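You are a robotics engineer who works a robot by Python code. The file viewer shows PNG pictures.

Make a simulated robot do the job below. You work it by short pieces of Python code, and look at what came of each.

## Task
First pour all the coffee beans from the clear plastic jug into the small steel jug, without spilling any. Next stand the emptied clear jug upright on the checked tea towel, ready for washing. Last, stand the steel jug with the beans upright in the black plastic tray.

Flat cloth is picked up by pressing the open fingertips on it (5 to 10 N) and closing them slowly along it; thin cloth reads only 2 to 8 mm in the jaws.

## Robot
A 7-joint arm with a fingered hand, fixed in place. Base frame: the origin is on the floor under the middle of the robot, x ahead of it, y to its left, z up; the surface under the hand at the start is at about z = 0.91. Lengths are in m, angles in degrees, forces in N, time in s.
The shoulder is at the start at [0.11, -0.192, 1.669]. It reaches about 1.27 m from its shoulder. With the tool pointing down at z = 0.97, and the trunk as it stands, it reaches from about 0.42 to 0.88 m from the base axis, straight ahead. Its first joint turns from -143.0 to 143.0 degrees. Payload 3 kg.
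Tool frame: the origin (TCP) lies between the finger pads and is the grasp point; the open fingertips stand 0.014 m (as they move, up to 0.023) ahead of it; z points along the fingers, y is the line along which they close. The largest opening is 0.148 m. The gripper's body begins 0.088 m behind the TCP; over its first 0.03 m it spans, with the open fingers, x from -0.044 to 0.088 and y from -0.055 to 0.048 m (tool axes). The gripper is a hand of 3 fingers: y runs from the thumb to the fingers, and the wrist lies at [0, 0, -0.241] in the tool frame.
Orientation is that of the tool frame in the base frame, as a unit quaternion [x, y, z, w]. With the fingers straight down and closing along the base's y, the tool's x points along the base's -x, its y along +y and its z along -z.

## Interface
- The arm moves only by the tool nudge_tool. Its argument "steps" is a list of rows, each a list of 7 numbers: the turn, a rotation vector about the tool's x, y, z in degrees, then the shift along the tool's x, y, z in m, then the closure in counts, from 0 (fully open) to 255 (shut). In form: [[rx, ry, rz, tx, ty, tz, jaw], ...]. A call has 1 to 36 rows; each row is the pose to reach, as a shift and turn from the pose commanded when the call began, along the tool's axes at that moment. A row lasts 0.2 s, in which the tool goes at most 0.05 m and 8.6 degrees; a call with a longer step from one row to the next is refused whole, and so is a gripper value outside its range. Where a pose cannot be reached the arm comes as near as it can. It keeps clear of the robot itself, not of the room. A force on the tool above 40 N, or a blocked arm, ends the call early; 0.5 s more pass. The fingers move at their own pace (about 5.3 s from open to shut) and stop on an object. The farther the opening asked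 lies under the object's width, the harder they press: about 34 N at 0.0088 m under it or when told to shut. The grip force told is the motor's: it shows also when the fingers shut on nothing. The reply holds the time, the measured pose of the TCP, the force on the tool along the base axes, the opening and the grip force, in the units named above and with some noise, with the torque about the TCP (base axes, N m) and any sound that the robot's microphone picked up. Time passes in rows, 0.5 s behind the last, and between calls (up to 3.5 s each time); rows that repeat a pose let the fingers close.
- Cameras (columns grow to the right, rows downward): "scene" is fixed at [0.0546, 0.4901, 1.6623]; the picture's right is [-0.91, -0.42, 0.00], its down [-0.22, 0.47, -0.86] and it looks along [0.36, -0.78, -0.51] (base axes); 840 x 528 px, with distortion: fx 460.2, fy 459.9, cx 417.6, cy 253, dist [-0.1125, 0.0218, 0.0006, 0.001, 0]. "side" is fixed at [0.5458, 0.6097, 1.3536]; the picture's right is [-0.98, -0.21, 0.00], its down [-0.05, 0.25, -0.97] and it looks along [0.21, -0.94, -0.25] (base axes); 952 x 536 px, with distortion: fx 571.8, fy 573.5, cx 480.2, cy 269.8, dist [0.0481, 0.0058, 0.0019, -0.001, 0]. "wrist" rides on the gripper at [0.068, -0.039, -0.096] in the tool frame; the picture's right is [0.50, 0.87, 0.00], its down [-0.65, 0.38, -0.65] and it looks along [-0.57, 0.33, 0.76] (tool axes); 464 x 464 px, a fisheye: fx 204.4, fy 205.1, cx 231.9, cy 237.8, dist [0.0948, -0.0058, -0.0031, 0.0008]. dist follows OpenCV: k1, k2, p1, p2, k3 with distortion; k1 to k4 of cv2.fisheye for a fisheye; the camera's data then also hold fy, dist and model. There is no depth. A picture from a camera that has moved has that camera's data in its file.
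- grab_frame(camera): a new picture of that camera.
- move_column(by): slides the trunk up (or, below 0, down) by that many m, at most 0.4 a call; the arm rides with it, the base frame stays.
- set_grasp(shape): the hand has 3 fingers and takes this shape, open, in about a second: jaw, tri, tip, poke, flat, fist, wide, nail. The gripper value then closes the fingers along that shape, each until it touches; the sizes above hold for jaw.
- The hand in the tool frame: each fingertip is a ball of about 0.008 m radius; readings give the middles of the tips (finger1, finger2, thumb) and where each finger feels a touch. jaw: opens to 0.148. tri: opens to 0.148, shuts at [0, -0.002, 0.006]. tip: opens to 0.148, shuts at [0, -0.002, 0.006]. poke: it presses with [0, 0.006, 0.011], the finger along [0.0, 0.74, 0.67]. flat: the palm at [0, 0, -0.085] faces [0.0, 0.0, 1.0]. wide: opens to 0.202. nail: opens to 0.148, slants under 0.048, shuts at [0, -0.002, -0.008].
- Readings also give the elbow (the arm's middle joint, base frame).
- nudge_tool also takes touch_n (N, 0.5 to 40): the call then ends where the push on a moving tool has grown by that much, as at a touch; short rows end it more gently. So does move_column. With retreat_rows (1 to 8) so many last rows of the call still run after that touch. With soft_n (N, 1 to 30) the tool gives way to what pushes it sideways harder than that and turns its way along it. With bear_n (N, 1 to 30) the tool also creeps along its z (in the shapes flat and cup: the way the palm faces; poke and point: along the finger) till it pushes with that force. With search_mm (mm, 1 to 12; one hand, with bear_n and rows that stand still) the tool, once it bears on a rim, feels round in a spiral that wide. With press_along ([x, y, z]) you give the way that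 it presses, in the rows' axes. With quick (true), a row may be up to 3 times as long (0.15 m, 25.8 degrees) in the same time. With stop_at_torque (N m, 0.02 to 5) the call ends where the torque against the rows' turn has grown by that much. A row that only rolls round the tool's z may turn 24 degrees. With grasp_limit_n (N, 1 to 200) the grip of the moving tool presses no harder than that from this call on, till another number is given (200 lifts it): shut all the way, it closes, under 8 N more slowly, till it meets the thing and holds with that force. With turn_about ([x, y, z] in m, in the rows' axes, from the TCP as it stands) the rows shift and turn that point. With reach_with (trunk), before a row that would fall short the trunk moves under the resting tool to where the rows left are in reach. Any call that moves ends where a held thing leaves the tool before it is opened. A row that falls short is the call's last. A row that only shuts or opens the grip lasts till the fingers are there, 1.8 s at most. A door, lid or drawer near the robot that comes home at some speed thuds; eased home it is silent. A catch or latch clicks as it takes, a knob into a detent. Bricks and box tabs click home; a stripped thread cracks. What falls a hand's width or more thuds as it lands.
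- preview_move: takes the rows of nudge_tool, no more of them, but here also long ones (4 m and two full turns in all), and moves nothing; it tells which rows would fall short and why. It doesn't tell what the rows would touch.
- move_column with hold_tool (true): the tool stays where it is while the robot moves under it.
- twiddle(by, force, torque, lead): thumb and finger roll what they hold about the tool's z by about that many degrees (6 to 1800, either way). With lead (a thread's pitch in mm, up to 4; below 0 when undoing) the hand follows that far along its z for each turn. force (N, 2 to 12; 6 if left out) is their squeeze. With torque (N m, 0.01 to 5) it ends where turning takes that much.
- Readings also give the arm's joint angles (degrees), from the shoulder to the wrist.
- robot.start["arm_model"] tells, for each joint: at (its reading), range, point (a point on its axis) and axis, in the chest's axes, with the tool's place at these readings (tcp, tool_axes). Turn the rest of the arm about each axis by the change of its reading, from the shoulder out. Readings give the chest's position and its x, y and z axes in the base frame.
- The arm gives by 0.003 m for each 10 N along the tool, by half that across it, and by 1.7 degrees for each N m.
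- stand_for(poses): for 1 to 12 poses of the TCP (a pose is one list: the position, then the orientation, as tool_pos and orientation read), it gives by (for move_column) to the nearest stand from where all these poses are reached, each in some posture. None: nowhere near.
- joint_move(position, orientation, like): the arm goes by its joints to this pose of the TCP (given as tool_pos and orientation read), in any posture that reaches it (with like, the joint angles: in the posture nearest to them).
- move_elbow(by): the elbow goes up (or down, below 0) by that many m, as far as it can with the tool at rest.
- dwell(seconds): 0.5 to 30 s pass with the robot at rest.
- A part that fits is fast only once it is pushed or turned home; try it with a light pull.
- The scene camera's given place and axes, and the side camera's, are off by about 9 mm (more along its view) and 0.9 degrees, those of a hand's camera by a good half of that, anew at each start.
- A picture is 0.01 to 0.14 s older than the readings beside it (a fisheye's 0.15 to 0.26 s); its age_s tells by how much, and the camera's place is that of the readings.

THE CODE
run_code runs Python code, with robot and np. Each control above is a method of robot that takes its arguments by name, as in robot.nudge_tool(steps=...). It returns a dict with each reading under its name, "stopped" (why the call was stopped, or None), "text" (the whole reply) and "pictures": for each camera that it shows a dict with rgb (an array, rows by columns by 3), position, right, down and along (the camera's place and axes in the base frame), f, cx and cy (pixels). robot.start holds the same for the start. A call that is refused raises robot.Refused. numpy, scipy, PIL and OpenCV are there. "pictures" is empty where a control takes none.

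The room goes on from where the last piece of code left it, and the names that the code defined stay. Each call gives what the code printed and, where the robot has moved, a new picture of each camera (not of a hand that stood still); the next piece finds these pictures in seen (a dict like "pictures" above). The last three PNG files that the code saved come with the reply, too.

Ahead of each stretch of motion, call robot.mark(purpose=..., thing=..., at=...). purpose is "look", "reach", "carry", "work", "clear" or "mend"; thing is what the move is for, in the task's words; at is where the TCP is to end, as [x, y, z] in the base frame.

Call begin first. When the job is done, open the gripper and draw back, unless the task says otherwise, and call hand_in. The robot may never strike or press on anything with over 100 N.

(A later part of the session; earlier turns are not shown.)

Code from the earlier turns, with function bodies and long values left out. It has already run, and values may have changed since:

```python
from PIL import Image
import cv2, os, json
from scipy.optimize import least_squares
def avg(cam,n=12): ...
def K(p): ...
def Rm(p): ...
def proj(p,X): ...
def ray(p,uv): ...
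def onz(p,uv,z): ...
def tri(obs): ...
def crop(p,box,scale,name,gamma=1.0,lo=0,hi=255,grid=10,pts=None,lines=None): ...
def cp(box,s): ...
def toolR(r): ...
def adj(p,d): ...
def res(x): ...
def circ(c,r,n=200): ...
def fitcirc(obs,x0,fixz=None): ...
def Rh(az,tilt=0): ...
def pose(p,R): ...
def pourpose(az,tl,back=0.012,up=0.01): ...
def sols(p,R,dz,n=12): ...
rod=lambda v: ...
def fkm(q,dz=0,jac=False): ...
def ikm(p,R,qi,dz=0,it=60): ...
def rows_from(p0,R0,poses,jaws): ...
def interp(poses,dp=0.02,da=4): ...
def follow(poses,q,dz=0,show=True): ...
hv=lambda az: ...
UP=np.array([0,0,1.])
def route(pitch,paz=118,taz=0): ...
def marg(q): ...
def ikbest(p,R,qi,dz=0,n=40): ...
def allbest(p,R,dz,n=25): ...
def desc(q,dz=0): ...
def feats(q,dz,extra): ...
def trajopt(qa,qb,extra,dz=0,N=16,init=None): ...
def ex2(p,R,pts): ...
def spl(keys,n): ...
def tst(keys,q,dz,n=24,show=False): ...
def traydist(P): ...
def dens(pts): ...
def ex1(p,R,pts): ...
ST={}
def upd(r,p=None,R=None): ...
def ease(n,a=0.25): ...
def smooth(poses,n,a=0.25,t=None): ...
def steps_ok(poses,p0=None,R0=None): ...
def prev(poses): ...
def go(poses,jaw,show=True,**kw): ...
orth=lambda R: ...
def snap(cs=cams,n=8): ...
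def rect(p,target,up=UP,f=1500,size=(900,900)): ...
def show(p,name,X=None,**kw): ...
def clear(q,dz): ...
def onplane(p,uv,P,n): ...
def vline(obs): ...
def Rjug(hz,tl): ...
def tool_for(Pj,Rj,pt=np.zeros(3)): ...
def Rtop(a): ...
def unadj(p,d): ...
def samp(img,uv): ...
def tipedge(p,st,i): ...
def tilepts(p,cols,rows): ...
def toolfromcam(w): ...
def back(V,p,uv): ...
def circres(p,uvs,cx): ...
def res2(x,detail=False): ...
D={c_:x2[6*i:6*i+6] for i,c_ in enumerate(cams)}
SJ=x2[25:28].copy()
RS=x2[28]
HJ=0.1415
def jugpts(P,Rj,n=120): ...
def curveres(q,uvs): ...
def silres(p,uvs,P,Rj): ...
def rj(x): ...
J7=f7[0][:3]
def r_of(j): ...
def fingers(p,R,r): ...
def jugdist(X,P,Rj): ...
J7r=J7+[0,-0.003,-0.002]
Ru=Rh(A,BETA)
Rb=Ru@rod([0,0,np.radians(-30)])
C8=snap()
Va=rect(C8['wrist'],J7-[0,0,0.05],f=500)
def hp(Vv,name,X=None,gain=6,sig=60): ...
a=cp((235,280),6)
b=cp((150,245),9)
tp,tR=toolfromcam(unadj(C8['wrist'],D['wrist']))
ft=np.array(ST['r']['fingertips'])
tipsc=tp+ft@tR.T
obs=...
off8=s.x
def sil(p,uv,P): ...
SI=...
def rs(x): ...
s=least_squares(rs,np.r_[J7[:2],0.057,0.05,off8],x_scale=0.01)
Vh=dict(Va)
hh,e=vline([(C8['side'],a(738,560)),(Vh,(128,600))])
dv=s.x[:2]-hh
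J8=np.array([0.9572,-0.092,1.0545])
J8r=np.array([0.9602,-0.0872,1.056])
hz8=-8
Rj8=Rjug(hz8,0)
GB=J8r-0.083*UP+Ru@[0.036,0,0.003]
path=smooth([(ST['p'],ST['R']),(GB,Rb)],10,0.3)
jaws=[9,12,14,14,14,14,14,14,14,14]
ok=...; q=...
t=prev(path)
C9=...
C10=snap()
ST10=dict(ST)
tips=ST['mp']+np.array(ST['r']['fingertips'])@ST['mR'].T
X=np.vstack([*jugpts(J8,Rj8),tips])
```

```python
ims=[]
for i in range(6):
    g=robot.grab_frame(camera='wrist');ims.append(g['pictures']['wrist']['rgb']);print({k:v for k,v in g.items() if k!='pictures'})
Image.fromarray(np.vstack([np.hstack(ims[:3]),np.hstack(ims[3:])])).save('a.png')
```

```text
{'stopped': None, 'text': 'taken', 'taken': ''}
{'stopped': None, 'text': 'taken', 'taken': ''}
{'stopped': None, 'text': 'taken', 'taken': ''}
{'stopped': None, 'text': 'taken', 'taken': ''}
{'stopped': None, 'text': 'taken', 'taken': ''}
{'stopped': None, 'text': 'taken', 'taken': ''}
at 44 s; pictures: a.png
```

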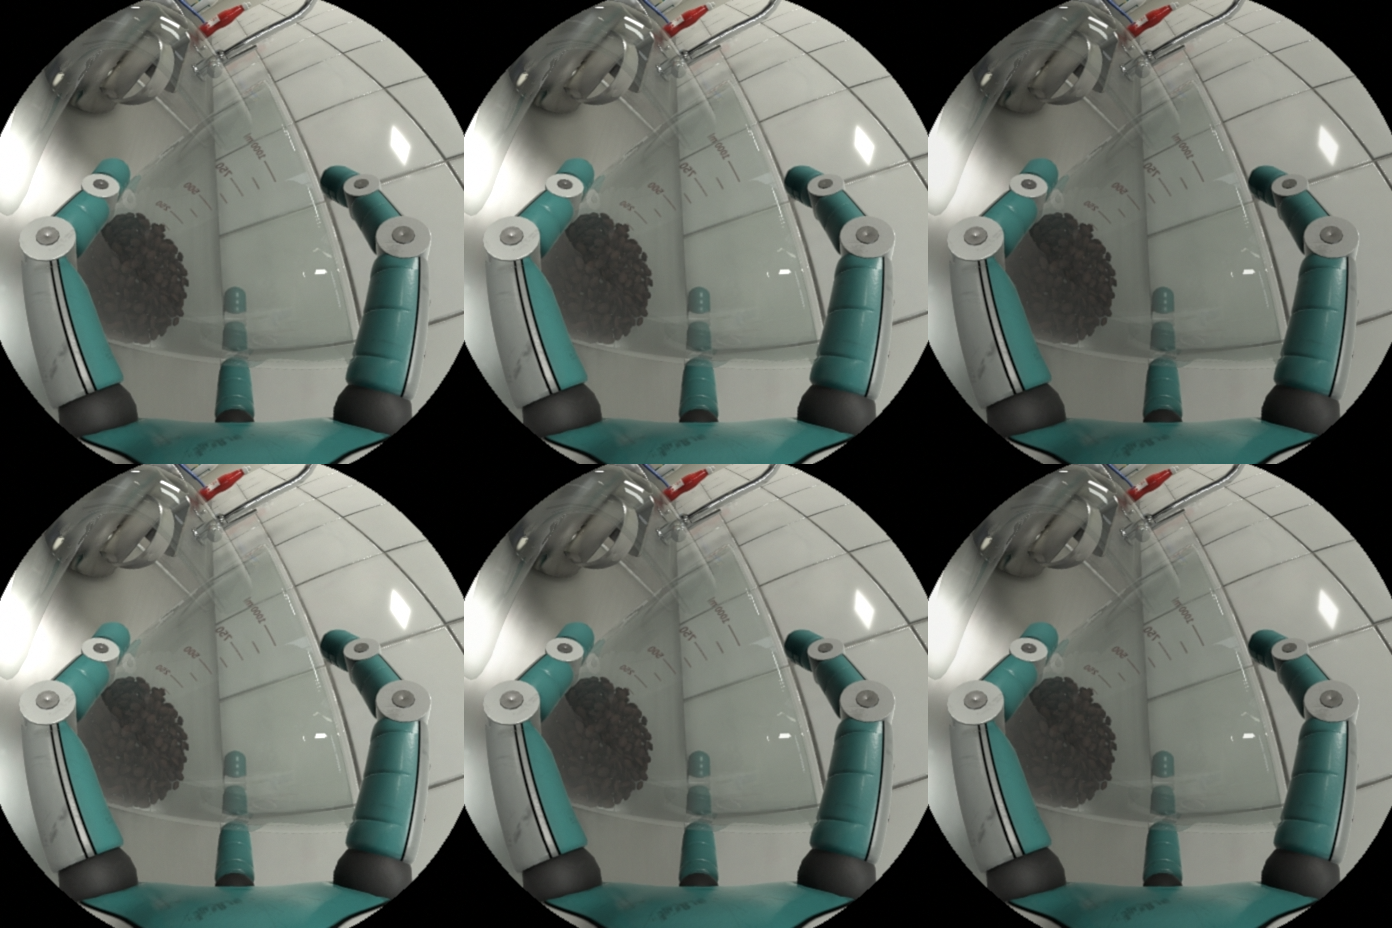

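```python
def brief(r): print(r['time_s'],r['gripper_width'],r['grasp_force'],r.get('mean force'),r['torque'],r['fingertips'],r.get('touch'))
for i in range(7):
    r=robot.dwell(seconds=0.5);brief(r)
```

```text
44.2 0.098 14.8 [-1.33, -0.63, 4.49] [-0.22, 0.39, -0.06] [[0.023, 0.0142, 0.0064], [-0.0568, 0.0382, 0.0064], [-0.0004, -0.0678, 0.0071]] [[0.03, 0.0177, -0.077], [-0.0559, 0.035, 0.0053], [-0.0021, -0.0628, -0.0164]]
44.7 0.1238 31.8 [0.58, 0.45, 2.97] [-0.05, 0.07, 0.01] [[0.0536, 0.0339, 0.0087], [-0.0611, 0.0361, 0.0065], [0.0004, -0.0694, 0.0071]] [[0.0323, 0.019, -0.0742], [-0.0581, 0.0323, 0.0039], [-0.0029, -0.0633, -0.0168]]
45.2 0.0981 11.5 [-1.21, -0.4, 4.38] [-0.14, 0.3, -0.05] [[0.028, 0.0181, 0.0079], [-0.0583, 0.0378, 0.0076], [-0.0002, -0.0685, 0.0072]] [[0.0308, 0.0181, -0.076], [-0.0553, 0.0347, 0.0032], [-0.0024, -0.0621, -0.0161]]
45.8 0.1198 33.5 [1.07, 0.56, 2.75] [-0.13, 0.21, -0.01] [[0.0445, 0.0296, 0.0093], [-0.0606, 0.0361, 0.0073], [-0.0002, -0.0685, 0.0072]] [[0.032, 0.0191, -0.0739], [-0.0578, 0.0333, 0.0044], [-0.0019, -0.065, 0.0031]]
46.3 0.1141 7.8 [-1.39, -0.12, 4.41] [-0.08, 0.14, 0.0] [[0.0396, 0.0267, 0.0094], [-0.0595, 0.0378, 0.0068], [0.0004, -0.0705, 0.0079]] [[0.0309, 0.0182, -0.0746], [-0.0571, 0.0338, 0.004], [-0.0027, -0.0624, -0.0156]]
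46.8 0.1066 30.7 [0.8, 0.24, 2.74] [-0.37, 0.37, -0.05] [[0.0315, 0.0215, 0.0067], [-0.0588, 0.0367, 0.0067], [-0.0005, -0.068, 0.007]] [[0.0322, 0.0194, -0.0751], [-0.0567, 0.0338, 0.0044], [-0.0017, -0.0638, 0.0032]]
47.3 0.1186 10.5 [-0.82, 0.02, 4.76] [-0.11, 0.06, -0.01] [[0.0502, 0.0332, 0.008], [-0.06, 0.0374, 0.0066], [-0.0004, -0.07, 0.0074]] [[0.0318, 0.0184, -0.0735], [-0.0585, 0.034, 0.0043], [-0.003, -0.0621, -0.0168]]
at 47 s; pictures: scene, wrist, side
```

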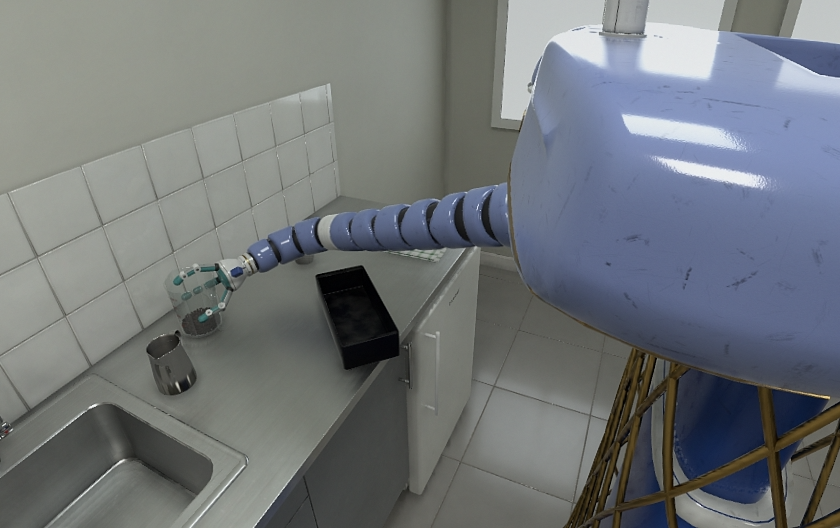

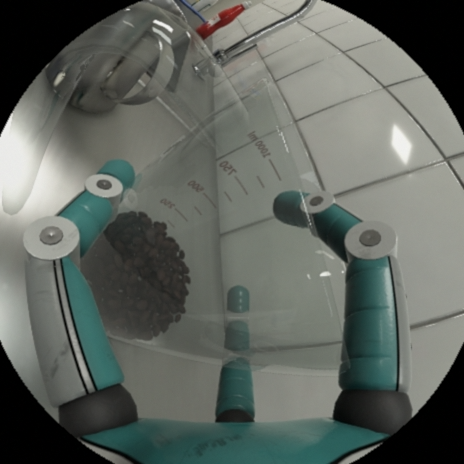

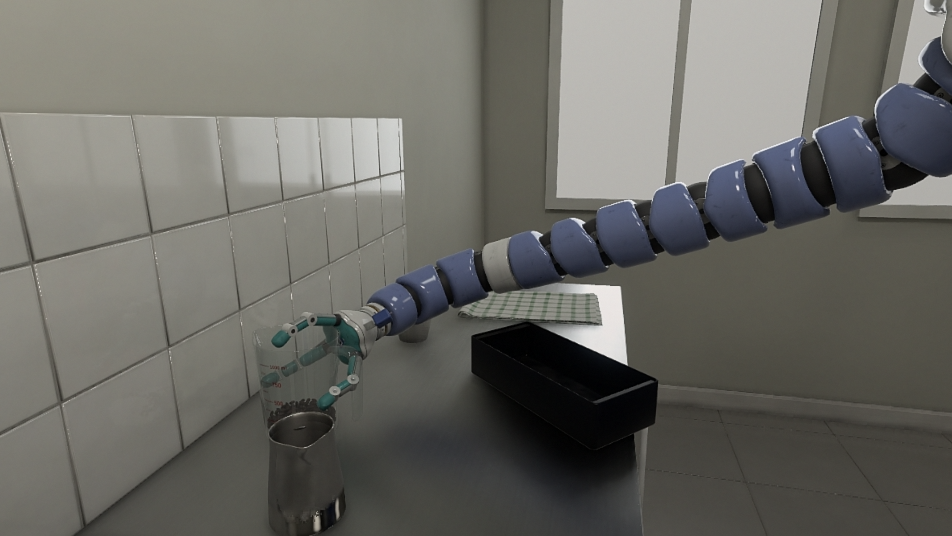

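```python
r=go([(ST['p'],ST['R'])],255,grasp_limit_n=26)
for i in range(3):
    r=robot.dwell(seconds=0.5);brief(r)
```

```text
time_s: 48.2
tool_pos: [0.9645, -0.0799, 1.0073]
orientation: [0.501, 0.569, 0.617, -0.214]
ft_force: [-1.7, 1.3, 4.5]
mean force: [-0.57, 0.02, 3.45]
torque: [-0.19, 0.27, -0.13]
gripper_width: 0.0994
grasp_force: 26.6
shape: jaw
fingertips: [[0.0356, 0.0259, 0.0089], [-0.0601, 0.0376, 0.0063], [-0.0005, -0.0685, 0.0067]]
touch: [[0.0317, 0.0192, -0.0757], [-0.0577, 0.0343, 0.0035], [-0.0021, -0.0625, -0.0153]]
joint angles: [32.0, 22.1, -10.6, 1.0, 76.8, -25.2, -46.5]
elbow: [0.6042, -0.3489, 1.1351]
joints allow a turn about the tool's z of: [240.0, -130.0]
trunk travel left (down, up): [-0.646, 0.244]
chest position: [0.0023, -0.0028, 1.4443]
chest axes: [[1.0, 0.0, -0.0018], [0.0, 1.0, 0.0017], [0.0018, -0.0017, 1.0]]
48.7 0.1022 26.0 [-0.93, 0.5, 3.32] [-0.22, 0.2, 0.01] [[0.0367, 0.0257, 0.0084], [-0.0601, 0.0376, 0.0063], [-0.0005, -0.0685, 0.0067]] [[0.0318, 0.019, -0.0749], [-0.0582, 0.0334, 0.0039], [-0.0022, -0.0638, -0.0163]]
49.2 0.1032 26.2 [-0.21, 0.35, 2.85] [-0.18, 0.13, -0.01] [[0.038, 0.0262, 0.0089], [-0.0601, 0.0376, 0.0063], [-0.0005, -0.0685, 0.0067]] [[0.0315, 0.0192, -0.0744], [-0.058, 0.0329, 0.004], [-0.0018, -0.063, 0.0023]]
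49.7 0.1035 25.7 [-0.3, 0.12, 3.07] [-0.13, 0.21, -0.02] [[0.038, 0.0262, 0.0089], [-0.0601, 0.0376, 0.0063], [-0.0005, -0.0685, 0.0067]] [[0.0319, 0.0187, -0.0745], [-0.0578, 0.0335, 0.0036], [-0.0028, -0.0627, -0.0173]]
at 50 s; pictures: scene, wrist, side
```

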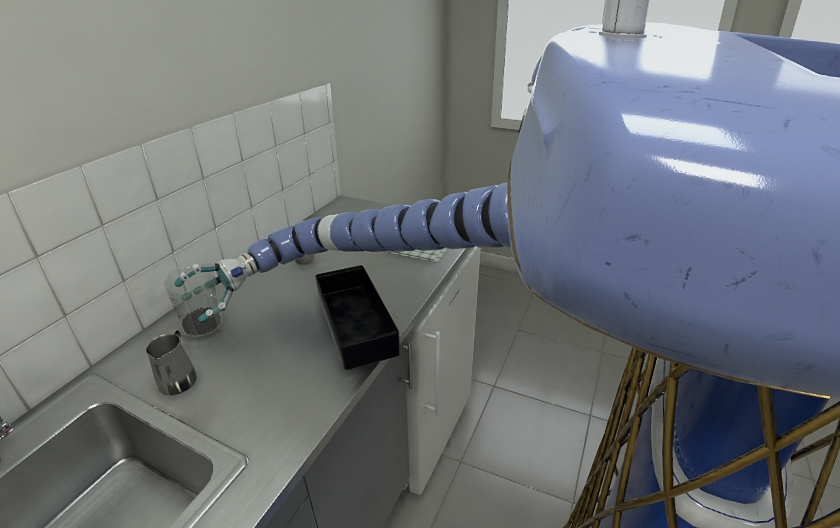

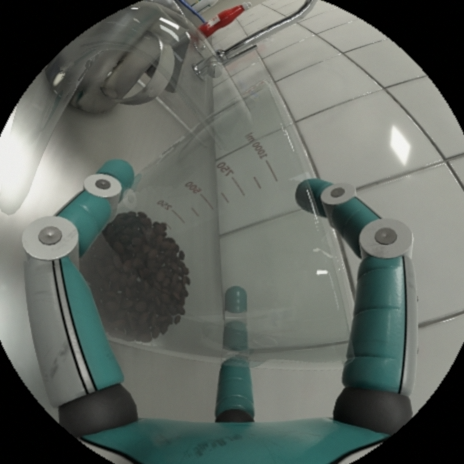

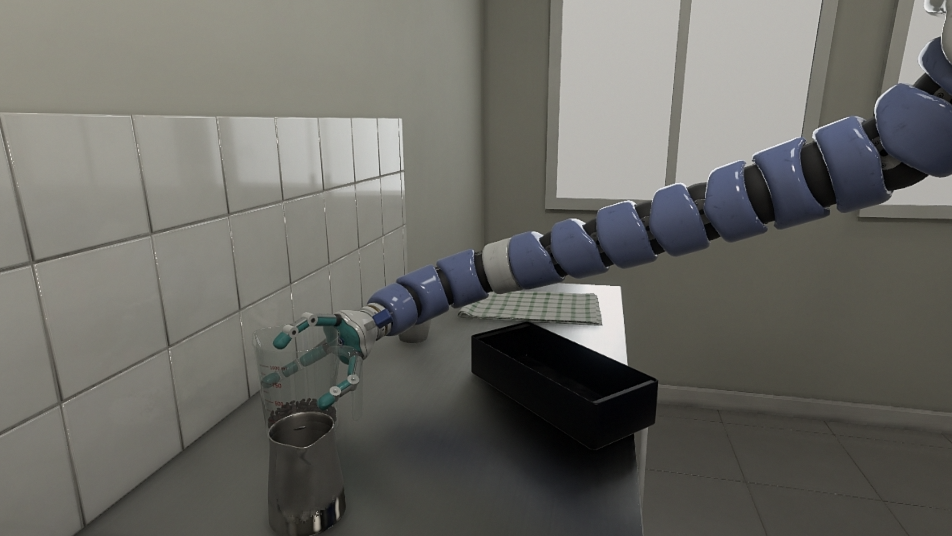

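```python
robot.mark(purpose='carry',thing='clear plastic jug',at=[0.8,0.09,1.13])
L1=ST['p']+np.array([-0.005,0,0.03])
r=go(smooth([(ST['p'],ST['R']),(L1,Rb)],8,0.35)+[(L1,Rb)]*2,255)
C11=snap(n=4);ST11=dict(ST)
off=ST['p']-ST10['p']
crop(C11['wrist'],(0,0,464,464),2,'a.png',1,20,190,pts=proj(C11['wrist'],np.vstack(jugpts(J8r+off,Rj8))),grid=0)
crop(C11['side'],(235,265,425,425),6,'b.png',1,20,160,pts=proj(C11['side'],np.vstack(jugpts(J8+off,Rj8))))
crop(C11['scene'],(150,235,270,335),9,'c.png',1,40,180,pts=proj(C11['scene'],np.vstack(jugpts(J8+off,Rj8))))
```

```text
time_s: 52.4
tool_pos: [0.9567, -0.082, 1.0391]
orientation: [0.496, 0.568, 0.622, -0.213]
ft_force: [0.5, 0.3, -2.3]
mean force: [0.16, 0.14, -2.19]
torque: [-0.01, -0.02, 0.01]
gripper_width: 0.1029
grasp_force: 26.0
shape: jaw
fingertips: [[0.0371, 0.0263, 0.0097], [-0.0601, 0.0376, 0.0063], [-0.0005, -0.0685, 0.0067]]
touch: [[0.031, 0.0177, -0.0753], [-0.0574, 0.0329, 0.0037], [-0.0019, -0.0631, -0.0173]]
joint angles: [42.0, 21.9, -16.8, 1.3, 72.4, -24.5, -43.4]
elbow: [0.5959, -0.3593, 1.1503]
joints allow a turn about the tool's z of: [240.0, -140.0]
trunk travel left (down, up): [-0.646, 0.244]
chest position: [0.0032, -0.003, 1.444]
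chest axes: [[1.0, 0.0, -0.0023], [0.0, 1.0, 0.0019], [0.0023, -0.0019, 1.0]]
at 52 s; pictures: scene, wrist, side, a.png, b.png, c.png
```

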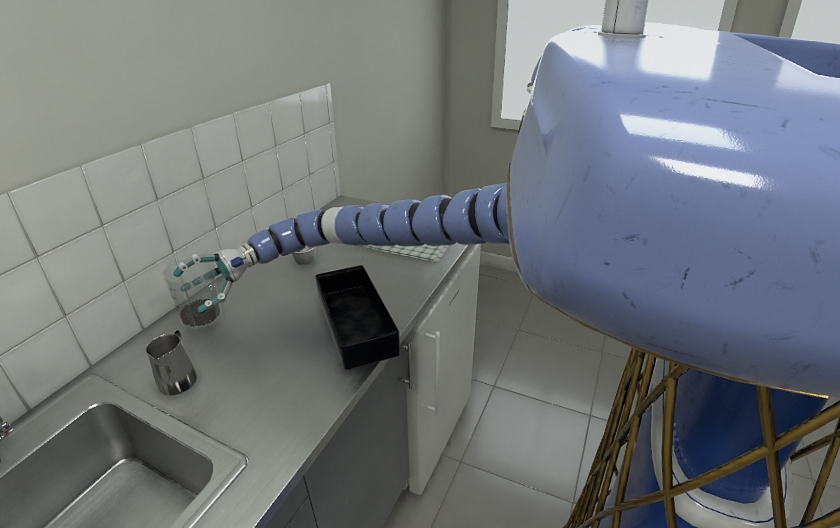

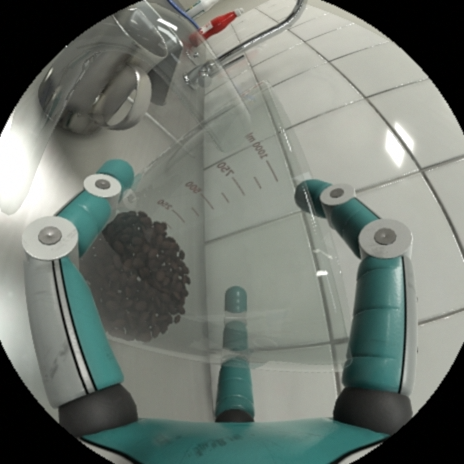

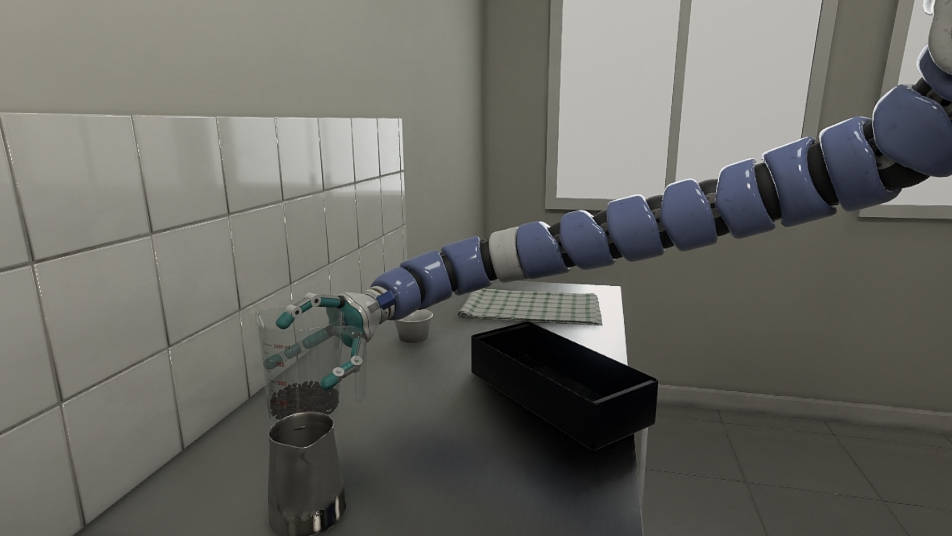

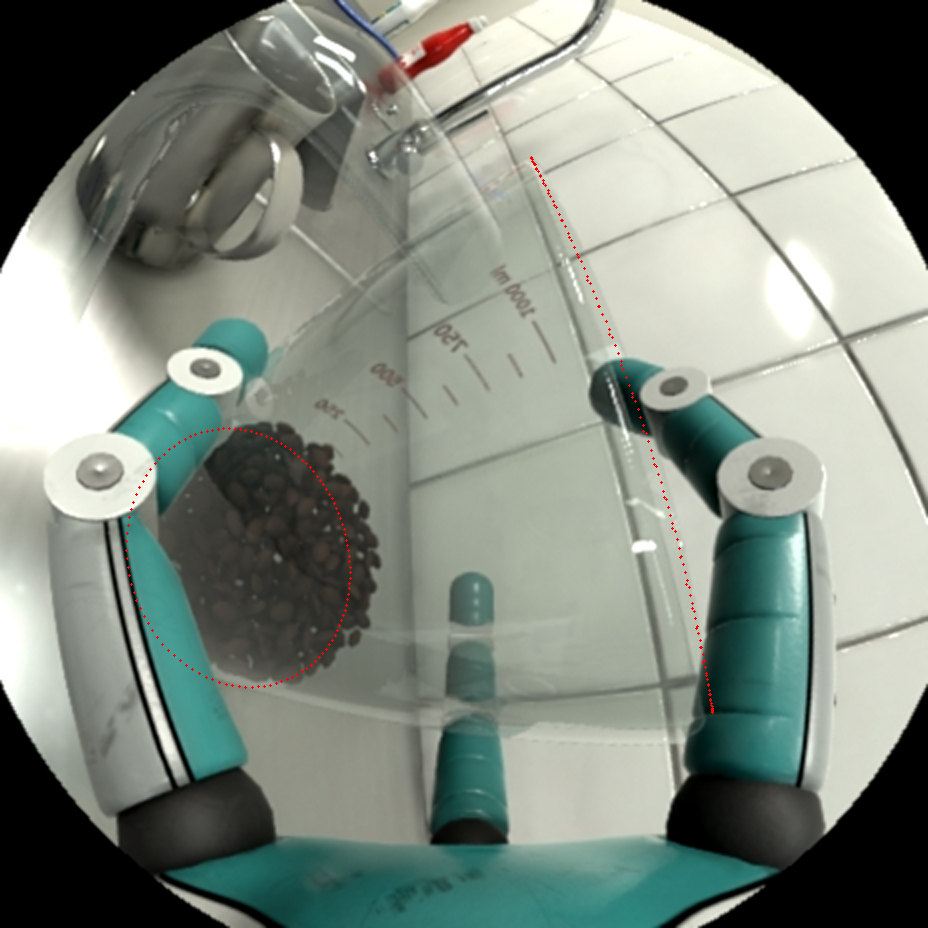

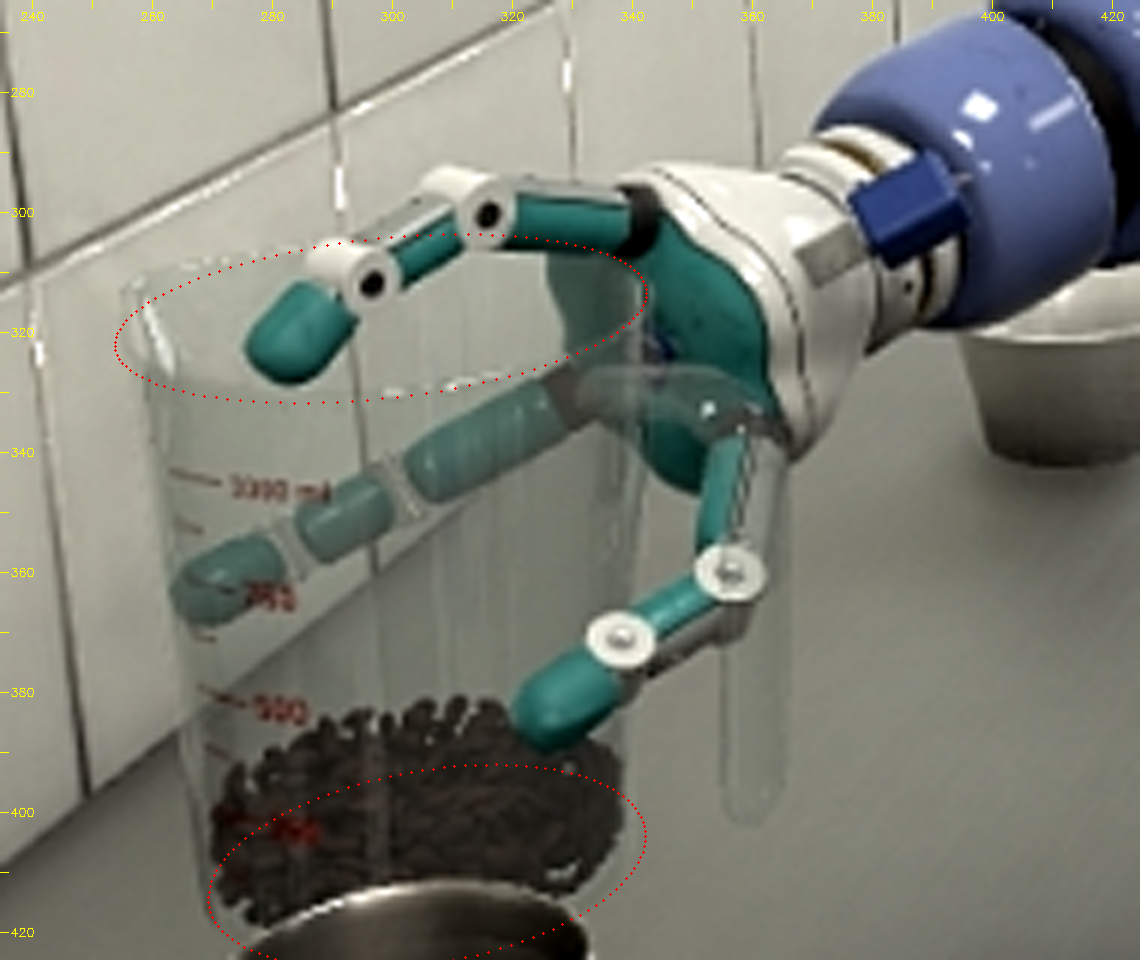

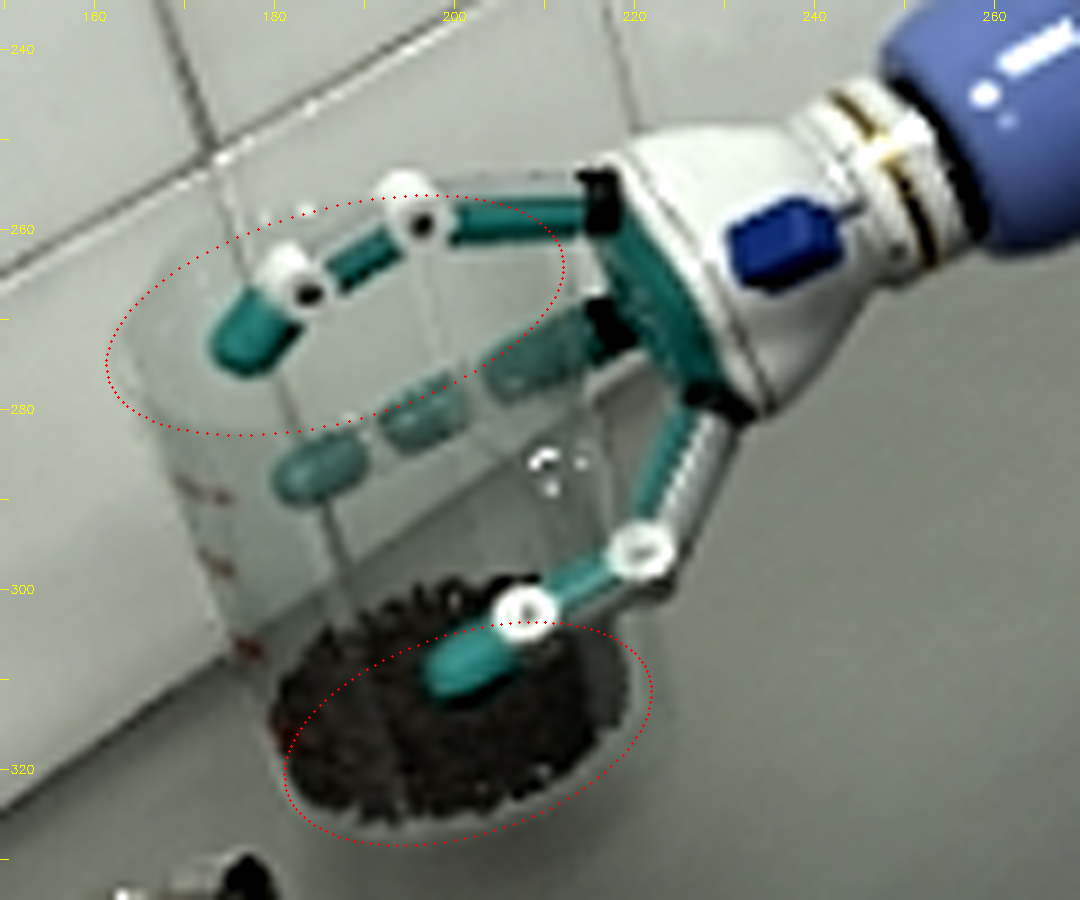

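```python
RW0,RW1=0.0578,0.051
def marks_w(p,approx):
    red=p['rgb'][...,0]-p['rgb'][...,1];red=red-cv2.medianBlur(red.astype(np.float32),5)*0;out=[]
    dark=cv2.GaussianBlur(p['rgb'][...,1],(0,0),3)-p['rgb'][...,1]
    v,u=np.mgrid[:464,:464]
    for a_,b_ in approx:
        a_=np.array(a_,float);b_=np.array(b_,float);d=(b_-a_);L=np.linalg.norm(d);d/=L
        s=(u-a_[0])*d[0]+(v-a_[1])*d[1];t=-(u-a_[0])*d[1]+(v-a_[1])*d[0]
        m=(s>-1.5)&(s<L+2)&(np.abs(t)<3);w=np.maximum(dark-0.25*dark[m].max(),0)*m
        out.append([(w*u).sum()/w.sum(),(w*v).sum()/w.sum()])
    return np.array(out)
c2=cp((0,0),2)
t9=[((525,320),(548,362)),((502,354),(515,377)),((459,354),(483,391)),((438,385),(452,405)),((397,388),(421,418)),((378,416),(391,432)),((339,420),(363,445))]
t11=[((533,321),(556,363)),((509,354),(522,377)),((466,354),(490,390)),((444,385),(458,405)),((403,387),(427,418)),((384,415),(397,431)),((345,419),(369,444))]
T11=[(c2(*a_),c2(*b_)) for a_,b_ in t11]
m9=marks_w(C9['wrist'],[(c2(*a_),c2(*b_)) for a_,b_ in t9]);m11=marks_w(C11['wrist'],T11)
def onwall(p,uv,P,Rj,far=True):
    o=(p['position']-P)@Rj;d=ray(p,uv)@Rj;rw=0.055
    for k in range(8):
        A_=d[:2]@d[:2];B_=o[:2]@d[:2];t=(-B_+(1 if far else -1)*np.sqrt(max(B_**2-A_*(o[:2]@o[:2]-rw**2),0)))/A_;Q=o+t*d;rw=RW0+(RW0-RW1)*Q[2]/HJ
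    return Q
Va8=rect(C8['wrist'],J7-[0,0,0.05],f=500)
m8=[(388,334.5),(398.5,366),(392,398),(402.5,429.5),(395.5,463),(405.5,492),(401,524.5)]
for nm,M in [('9',[onwall(C9['wrist'],uv,J8r,Rj8) for uv in m9]),('8',[onwall(Va8,uv,J8r,Rj8) for uv in m8]),('side',[onwall(C8['side'],cp((235,280),6)(*uv),J8,Rj8,False) for uv in [(177,521),(172,570),(196,630),(193,677),(212,733)]])]:
    M=np.array(M);print(nm,np.round(np.degrees(np.arctan2(M[:,1],M[:,0])),1),M[:,2])
    if nm=='9':MK=M
print(m11-m9)
Va=rect(C11['wrist'],ST['mp']+[0,0,0.0],f=330);show(Va,'a.png',None,lo=70,hi=180)
Vs=rect(C11['side'],ST['mp']+[0,0,-0.015],f=4000);hp(Vs,'b.png',gain=5)
```

```text
9 [78.9 75.1 78.  74.6 79.7 74.8 78.2] [-0.0237 -0.0366 -0.0499 -0.0637 -0.078  -0.0929 -0.1086]
8 [77.3 73.5 77.1 73.1 77.3 73.2 76.3] [-0.0239 -0.0368 -0.0498 -0.0639 -0.0785 -0.0929 -0.1084]
side [76.  71.  77.2 73.3 77.7] [-0.0241 -0.0376 -0.0508 -0.0637 -0.0767]
[[ 3.968   0.1199]
 [ 3.6087  0.0757]
 [ 2.7287 -0.9032]
 [ 2.9716 -0.3054]
 [ 3.7804  0.8724]
 [ 2.6496 -0.6676]
 [ 2.728  -0.6129]]
at 52 s; pictures: a.png, b.png
```

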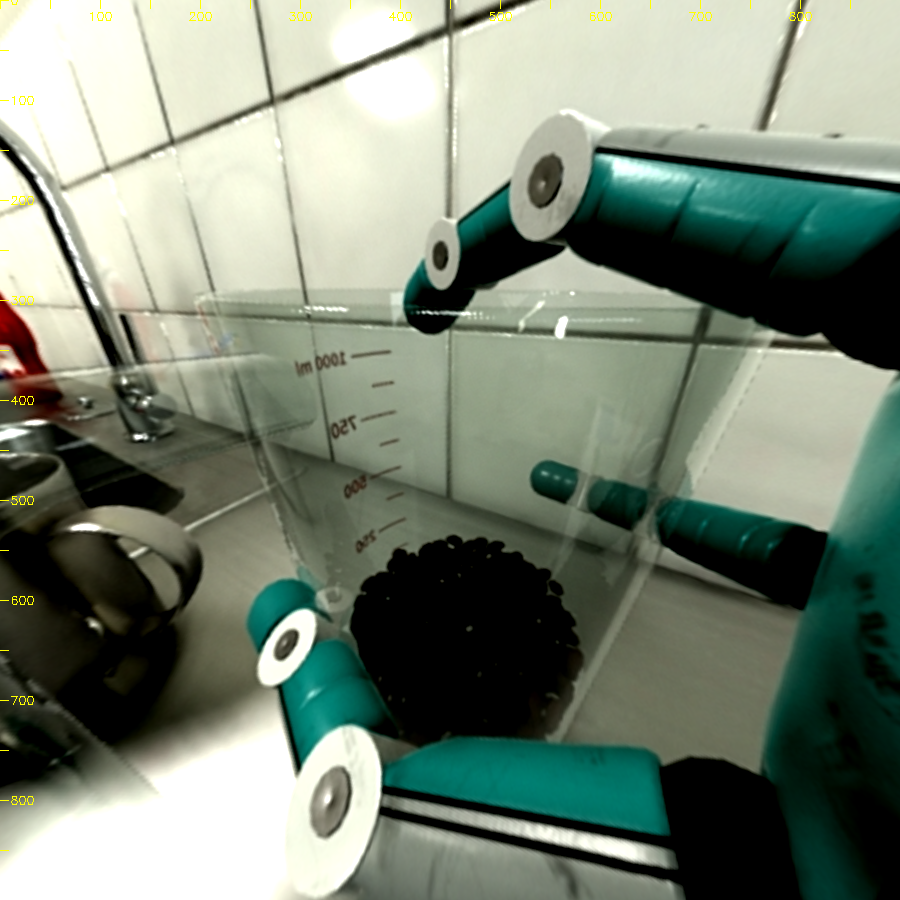

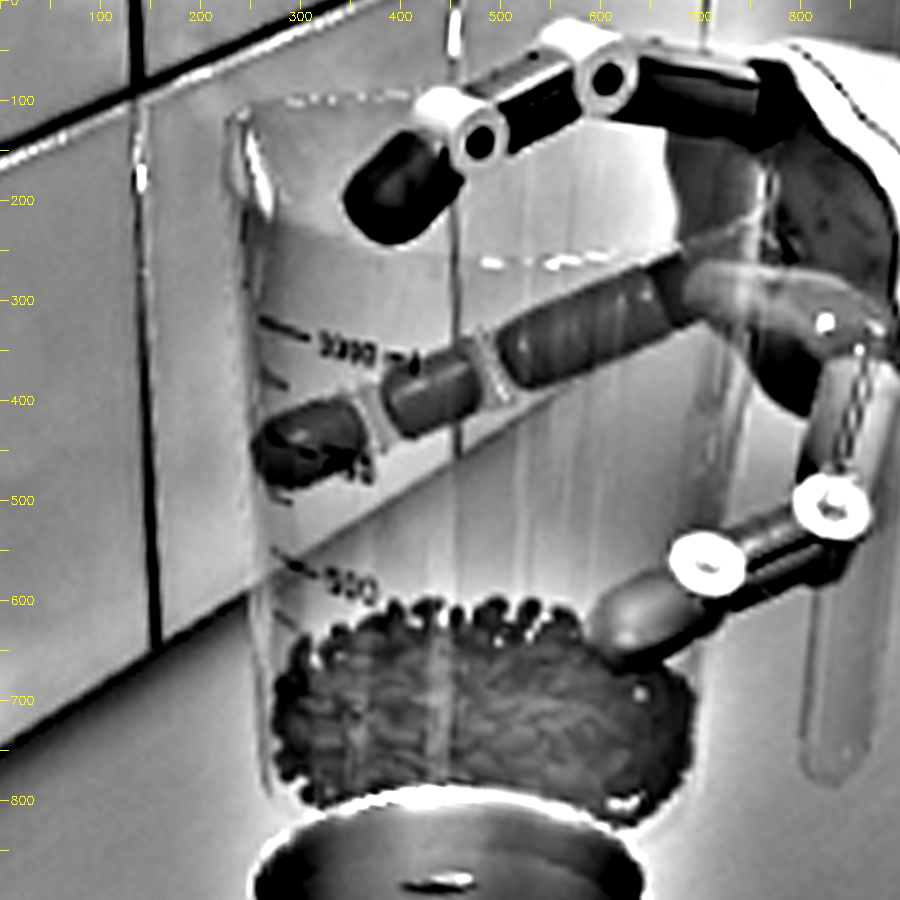

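```python
mu=np.array([-0.0238,-0.0367,-0.0499,-0.0638,-0.0783,-0.0929,-0.0085-0.1]);mphi=np.radians([77.7,74,77.7,74,77.7,74,77.7]);mr=RW0+(RW0-RW1)*mu/HJ
MK=np.c_[mr*np.cos(mphi),mr*np.sin(mphi),mu]
def silres(p,uvs,P,Rj):
    r=[]
    for uv in uvs:
        o=(p['position']-P)@Rj;d=ray(p,uv)@Rj;t=-(o[:2]@d[:2])/(d[:2]@d[:2]);Q=o+t*d
        r.append((np.linalg.norm(Q[:2])-(RW0+(RW0-RW1)*Q[2]/HJ))/0.0007)
    return r
def Rout(phi,u,prot=0.012):
    return RW0+(RW0-RW1)*u/HJ+prot*np.exp(-(phi/np.radians(17))**2)*np.clip((u+0.05)/0.05,0,1)**1.5
ph_=np.linspace(-np.pi,np.pi,360,endpoint=False);rr_=Rout(ph_,0*ph_);RIM=np.c_[rr_*np.cos(ph_),rr_*np.sin(ph_),0*ph_]
def shift(p,o):
    q=dict(p);q['position']=p['position']+o;return q
def fitpose(Cc,st,obs,hold,off0=np.array([-0.002,-0.003,-0.001]),extra=None):
    tp,tR=toolfromcam(unadj(Cc['wrist'],D['wrist']));ft=np.array(st['r']['fingertips'])
    def un(x):
        hp_=hold['p']+x[:3];hR=hold['R']@rod(x[3:6]);o=off0+x[6:9];return hp_,hR,o,tp+o+tR@hp_,tR@hR
    def rs(x,det=False):
        hp_,hR,o,P,Rj=un(x);r={}
        for n,(kind,p,isw,data) in enumerate(obs):
            p=shift(p,o) if isw else p;sc=p['f']*0.0007/np.linalg.norm(p['position']-P)
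            if kind=='sil':v=silres(p,data,P,Rj)
            if kind=='rim':v=np.array(curveres(proj(p,P+RIM@Rj.T),np.array(data,float)))/sc
            if kind=='mark':v=np.concatenate([(proj(p,P+Rj@MK[i])[0]-uv)/sc for i,uv in data.items()])
            if kind=='pt':v=np.concatenate([(proj(p,P+Rj@np.array(X))[0]-uv)/sc/2 for X,uv in data])
            if kind=='tip':v=np.concatenate([(proj(p,tp+o+tR@ft[i])[0]-uv)/sc/1.5 for i,uv in data.items()])
            if kind=='srim':v=circres(p,np.array(data,float),np.r_[SJ,RS])/sc
            r[(n,kind)]=np.array(v)
        r['prior']=np.r_[x[:3]/0.01,x[3:6]/0.1,x[6:9]/0.003]
        return r if det else np.concatenate(list(r.values()))
    s=least_squares(rs,np.zeros(9),x_scale=0.01,loss='soft_l1')
    for k,v in rs(s.x,True).items():print(k,np.round(v,1))
    hp_,hR,o,P,Rj=un(s.x);print('hold',hp_,np.degrees(s.x[3:6]),'off',o)
    return {'p':hp_,'R':hR},o,P,Rj
def jdesc(Rj):
    l=Rj[:,1];return np.degrees(np.arctan2(-l[0],l[1])),np.degrees(np.arctan2(-Rj[2,0],Rj[2,2])),np.degrees(np.arcsin(l[2]))
H0={'p':Rb.T@(J8r-GB),'R':Rb.T@Rj8}
obs=[('mark',Va,1,dict(enumerate([(371.5,354),(383,384),(379.5,415.5),(389.5,442.5),(386.5,472),(395.5,496),(392.5,525)]))),
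('rim',Va,1,[(196,298),(315,310),(338,311),(415,312),(445,314),(522,318),(615,319),(260,290),(520,290),(600,292)]),
('sil',Va,1,[(215,345),(240,410),(280,505),(590,665),(565,715)]),
('sil',Vs,0,[(238,280),(242,380),(250,620),(258,750),(752,380),(738,480),(715,680)]),
('rim',Vs,0,[(300,230),(380,254),(490,263),(560,262),(602,257),(740,224),(776,180),(300,101),(400,96)]),
('mark',Vs,0,{0:(284,330),1:(274,378),4:(296,564),5:(286,619)}),
('tip',Vs,0,{0:(385,200),1:(293,450),2:(635,625)}),
('tip',C11['scene'],0,{0:cp((150,235),9)(243,344),1:cp((150,235),9)(306,478),2:cp((150,235),9)(458,672)}),
('pt',Vs,0,[((-0.094,0,-0.1145),(831,778))])]
HOLD,off11,P11,Rj11=fitpose(C11,ST11,obs,H0);print(P11,jdesc(Rj11))
LIP=np.array([RW0,0,0])
for dz in [-0.14,-0.08]:
  for hz in [-15,-5,5,15]:
    q=ST['q'];o=[]
    for tl in [55,75,95,110,125,140]:
        p,R=tool_for(SJ-0.01*hv(hz)+[0,0,0.035 if tl<90 else 0],Rjug(hz,tl),LIP);q,e=ikm(p,R,q,dz);o.append((round(e,3),round(marg(q),2),clear(q,dz)[0]))
    print(dz,hz,o,np.round(q))
```

```text
(0, 'mark') [ 0.4  0.2  0.3  0.2 -0.   0.   0.  -0.  -0.3  0.1 -0.3 -0.1 -0.4 -0.5]
(1, 'rim') [-0.3  0.1  0.1  0.8  0.3 -0.8 -1.1 -0.5 -0.5 -0.6]
(2, 'sil') [-0.3 -0.7 -2.5 -1.5 -2.3]
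(3, 'sil') [-1.3 -1.4 -1.  -2.  -0.3 -1.1 -1.1]
(4, 'rim') [-1.2 -2.1 -1.1 -0.7  0.1  0.5 -0.4  0.9  0.1]
(5, 'mark') [ 0.3 -0.8  0.8  0.7 -1.6  1.2 -0.9  1.7]
(6, 'tip') [ 1.5  1.1  0.4 -0.5 -1.2  1.2]
(7, 'tip') [ 1.7  0.5  0.3 -1.   0.5  0.1]
(8, 'pt') [0.5 2.1]
prior [-0.  -0.1 -0.1  0.3 -0.2  0.  -0.3 -0.5 -0. ]
hold [ 0.0398  0.0221 -0.0157] [ 1.5512 -1.0266  0.0111] off [-0.003  -0.0044 -0.0011]
[ 0.9508 -0.0937  1.085 ] (np.float64(-8.094497917273548), np.float64(-0.9341222837161848), np.float64(1.7185313123096932))
-0.14 -15 [(0.045, 0.0, 0.13), (0.05, 0.0, 0.128), (0.0, 0.0, 0.172), (0.0, 0.07, 0.171), (0.0, 0.15, 0.163), (0.0, 0.22, 0.144)] [ 16.  30.  -8.  -9.  87. -31.  74.]
-0.14 -5 [(0.015, 0.0, 0.165), (0.0, 0.0, 0.194), (0.0, 0.1, 0.181), (0.0, 0.17, 0.184), (0.0, 0.15, 0.168), (0.023, 0.08, 0.142)] [  0.  26.   4.  -3.  83. -36.  89.]
-0.14 5 [(0.0, 0.06, 0.173), (0.0, 0.1, 0.205), (0.0, 0.18, 0.194), (0.002, 0.04, 0.175), (0.043, 0.0, 0.159), (0.067, 0.0, 0.146)] [ -1.  25.   4.   1.  82. -39.  95.]
-0.14 15 [(0.0, 0.17, 0.189), (0.0, 0.15, 0.222), (0.019, 0.0, 0.183), (0.047, 0.0, 0.188), (0.077, 0.0, 0.185), (0.102, 0.0, 0.175)] [ -1.  26.   4.   0.  70. -39.  90.]
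-0.08 -15 [(0.024, 0.0, 0.18), (0.004, 0.0, 0.186), (0.0, 0.05, 0.172), (0.0, 0.13, 0.172), (0.0, 0.25, 0.163), (0.0, 0.19, 0.139)] [  8.  26.  -2.  -5.  85. -32.  80.]
-0.08 -5 [(0.0, 0.0, 0.167), (0.0, 0.08, 0.196), (0.0, 0.19, 0.182), (0.0, 0.21, 0.183), (0.011, 0.1, 0.152), (0.047, 0.07, 0.139)] [  0.  23.   3.   1.  85. -36.  92.]
-0.08 5 [(0.0, 0.21, 0.175), (0.0, 0.18, 0.207), (0.0, 0.15, 0.192), (0.025, 0.09, 0.201), (0.059, 0.06, 0.199), (0.09, 0.04, 0.19)] [  1.  27.   3.  -5.  70. -38.  78.]
-0.08 15 [(0.0, 0.24, 0.191), (0.0, 0.13, 0.223), (0.033, 0.0, 0.189), (0.055, 0.0, 0.193), (0.078, 0.0, 0.187), (0.104, 0.0, 0.17)] [ -1.  23.   3.   2.  82. -39.  95.]
at 52 s; pictures: none, as the robot has not moved
```

```python
pp,uu=np.meshgrid(np.linspace(-np.pi,np.pi,240,endpoint=False),np.r_[np.linspace(0,-0.06,41),np.linspace(-0.064,-HJ,16)]);rr=Rout(pp,uu)
SURF=np.c_[(rr*np.cos(pp)).ravel(),(rr*np.sin(pp)).ravel(),uu.ravel()]
SAZ=122
def steeldist(X):
    d=X-SJ;r=np.hypot(d[:,0],d[:,1]);ph=(np.arctan2(d[:,1],d[:,0])-np.radians(SAZ)+np.pi)%(2*np.pi)-np.pi
    u=np.clip(d[:,2],-0.106,0);rw=np.interp(-u,[0,0.015,0.075,0.106],[RS,RS,0.042,0.043])+0.009*np.exp(-(ph/0.45)**2)*np.clip((u+0.04)/0.04,0,1)
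    body=np.hypot(r-rw,d[:,2]-u).min()-0.0008
    Q=d@Rjug(SAZ,0);hd=np.linalg.norm(np.maximum(np.abs(Q-[-0.055,0,-0.05])-[0.02,0.009,0.036],0),axis=1).min()
    return round(float(min(body,hd)),4)
OFF=np.array([-0.003,-0.004,-0.001])   # true = reading + OFF
def jug_of(p,R): return p+OFF+R@HOLD['p'],R@HOLD['R']
def pour(hz,tl,c,up,lat=0):
    p,R=tool_for(SJ+c*hv(hz)+lat*hv(hz+90)+up*UP,Rjug(hz,tl),LIP);return p-OFF,R
def chk(p,R):
    P,Rj=jug_of(p,R);F=fingers(p+OFF,R,0.071);F1=fingers(p+OFF,R,0.046)[0]
    return steeldist(P+SURF@Rj.T),round(steeldist(np.vstack([F[1],F[2],F1]))-0.011,3)
DZ2=0.06
ps=ST['p']+DZ2*UP;Ps,Rjs=jug_of(ps,Rb)
def jp(P,hz,tl,pt): 
    p,R=tool_for(P,Rjug(hz,tl),np.array(pt,float));return p-OFF,R
keys=[(ps,Rb),jp([0.905,-0.06,1.10],-6,10,[0,0,-0.07]),jp([0.84,-0.005,1.11],-3,28,[0,0,-0.07]),jp([0.785,0.052,1.09],0,45,[0,0,-0.07]),pour(0,56,-0.014,0.04)]
path=smooth(keys,26,0.25)
more=[pour(-4,70,-0.012,0.025),pour(-8,85,-0.012,0.013),pour(-10,100,-0.01,0.004),pour(-10,115,-0.01,-0.003),pour(-12,128,-0.01,-0.004),pour(-16,140,-0.01,-0.002)]
q=ST['q']
for p,R in path[1::2]+more:
    q,e=ikm(p,R,q,ST['dz']+DZ2);print(np.round(p,3),np.round(jdesc(jug_of(p,R)[1])),chk(p,R),np.round(q),round(e,3),clear(q,ST['dz']+DZ2))
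print(steps_ok(path,ps,Rb),prev([(p-DZ2*UP,R) for p,R in path+more]))
```

```text
[ 0.956 -0.078  1.1  ] [-8. -0.  1.] (0.0615, 0.079) [ 41.  22. -17.   1.  73. -25. -43.] 0.0 (0.135, 0.174)
[ 0.948 -0.073  1.105] [-8.  2.  1.] (0.0527, 0.081) [ 45.  23. -19.   0.  72. -24. -42.] 0.0 (0.142, 0.181)
[ 0.935 -0.065  1.113] [-7.  5.  1.] (0.0406, 0.086) [ 50.  24. -23.  -1.  71. -23. -40.] 0.0 (0.153, 0.193)
[ 0.916 -0.05   1.122] [-6. 10.  0.] (0.0308, 0.097) [ 55.  25. -27.  -3.  72. -22. -36.] 0.0 (0.168, 0.208)
[ 0.893 -0.031  1.129] [-5. 16. -0.] (0.027, 0.093) [ 58.  27. -30.  -4.  76. -22. -32.] 0.0 (0.182, 0.219)
[ 0.868 -0.007  1.131] [-4. 24. -0.] (0.0228, 0.067) [ 60.  28. -33.  -6.  79. -22. -27.] 0.0 (0.192, 0.225)
[0.844 0.019 1.127] [-2. 32.  0.] (0.0186, 0.052) [ 59.  29. -34.  -7.  82. -22. -21.] 0.0 (0.197, 0.223)
[0.822 0.044 1.117] [-1. 39. -0.] (0.0243, 0.026) [ 57.  30. -34.  -8.  84. -22. -17.] 0.0 (0.196, 0.216)
[0.805 0.065 1.105] [ 0. 45.  0.] (0.0278, 0.014) [ 55.  30. -34.  -9.  86. -23. -13.] 0.0 (0.192, 0.205)
[0.792 0.078 1.094] [ 0. 50.  0.] (0.0276, 0.019) [ 53.  31. -34.  -9.  87. -23. -11.] 0.0 (0.186, 0.194)
[0.784 0.085 1.086] [ 0. 53.  0.] (0.0254, 0.028) [ 52.  31. -34. -10.  87. -23.  -9.] 0.0 (0.181, 0.186)
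[0.78  0.088 1.081] [ 0. 55.  0.] (0.0223, 0.034) [ 51.  31. -34. -10.  87. -23.  -8.] 0.0 (0.178, 0.182)
[0.779 0.089 1.08 ] [ 0. 56. -0.] (0.021, 0.036) [ 51.  31. -33. -10.  88. -23.  -8.] 0.0 (0.177, 0.18)
[0.789 0.095 1.081] [-4. 70.  0.] (0.0128, 0.044) [ 44.  32. -30. -11.  91. -24.   3.] 0.0 (0.183, 0.18)
[0.801 0.098 1.084] [-8. 85. -0.] (0.0064, 0.05) [ 36.  32. -25. -13.  93. -25.  14.] 0.0 (0.185, 0.178)
[0.818 0.097 1.087] [-10. 100.  -0.] (0.0037, 0.046) [ 25.  32. -16. -12.  87. -27.  28.] 0.0 (0.184, 0.172)
[0.836 0.094 1.088] [-10. 115.  -0.] (0.0032, 0.033) [ 16.  29.  -8.  -9.  80. -29.  49.] 0.0 (0.176, 0.161)
[0.852 0.092 1.089] [-12. 128.  -0.] (0.0032, 0.022) [ 10.  27.  -3.  -6.  81. -31.  66.] 0.0 (0.16, 0.152)
[0.868 0.088 1.09 ] [-16. 140.  -0.] (0.0039, 0.015) [  6.  26.  -0.  -6.  85. -31.  78.] 0.0 (0.142, 0.142)
(np.float64(0.017957823733208974), np.float64(4.045449163789082)) every row is in reach
at 52 s; pictures: scene, wrist, side
```

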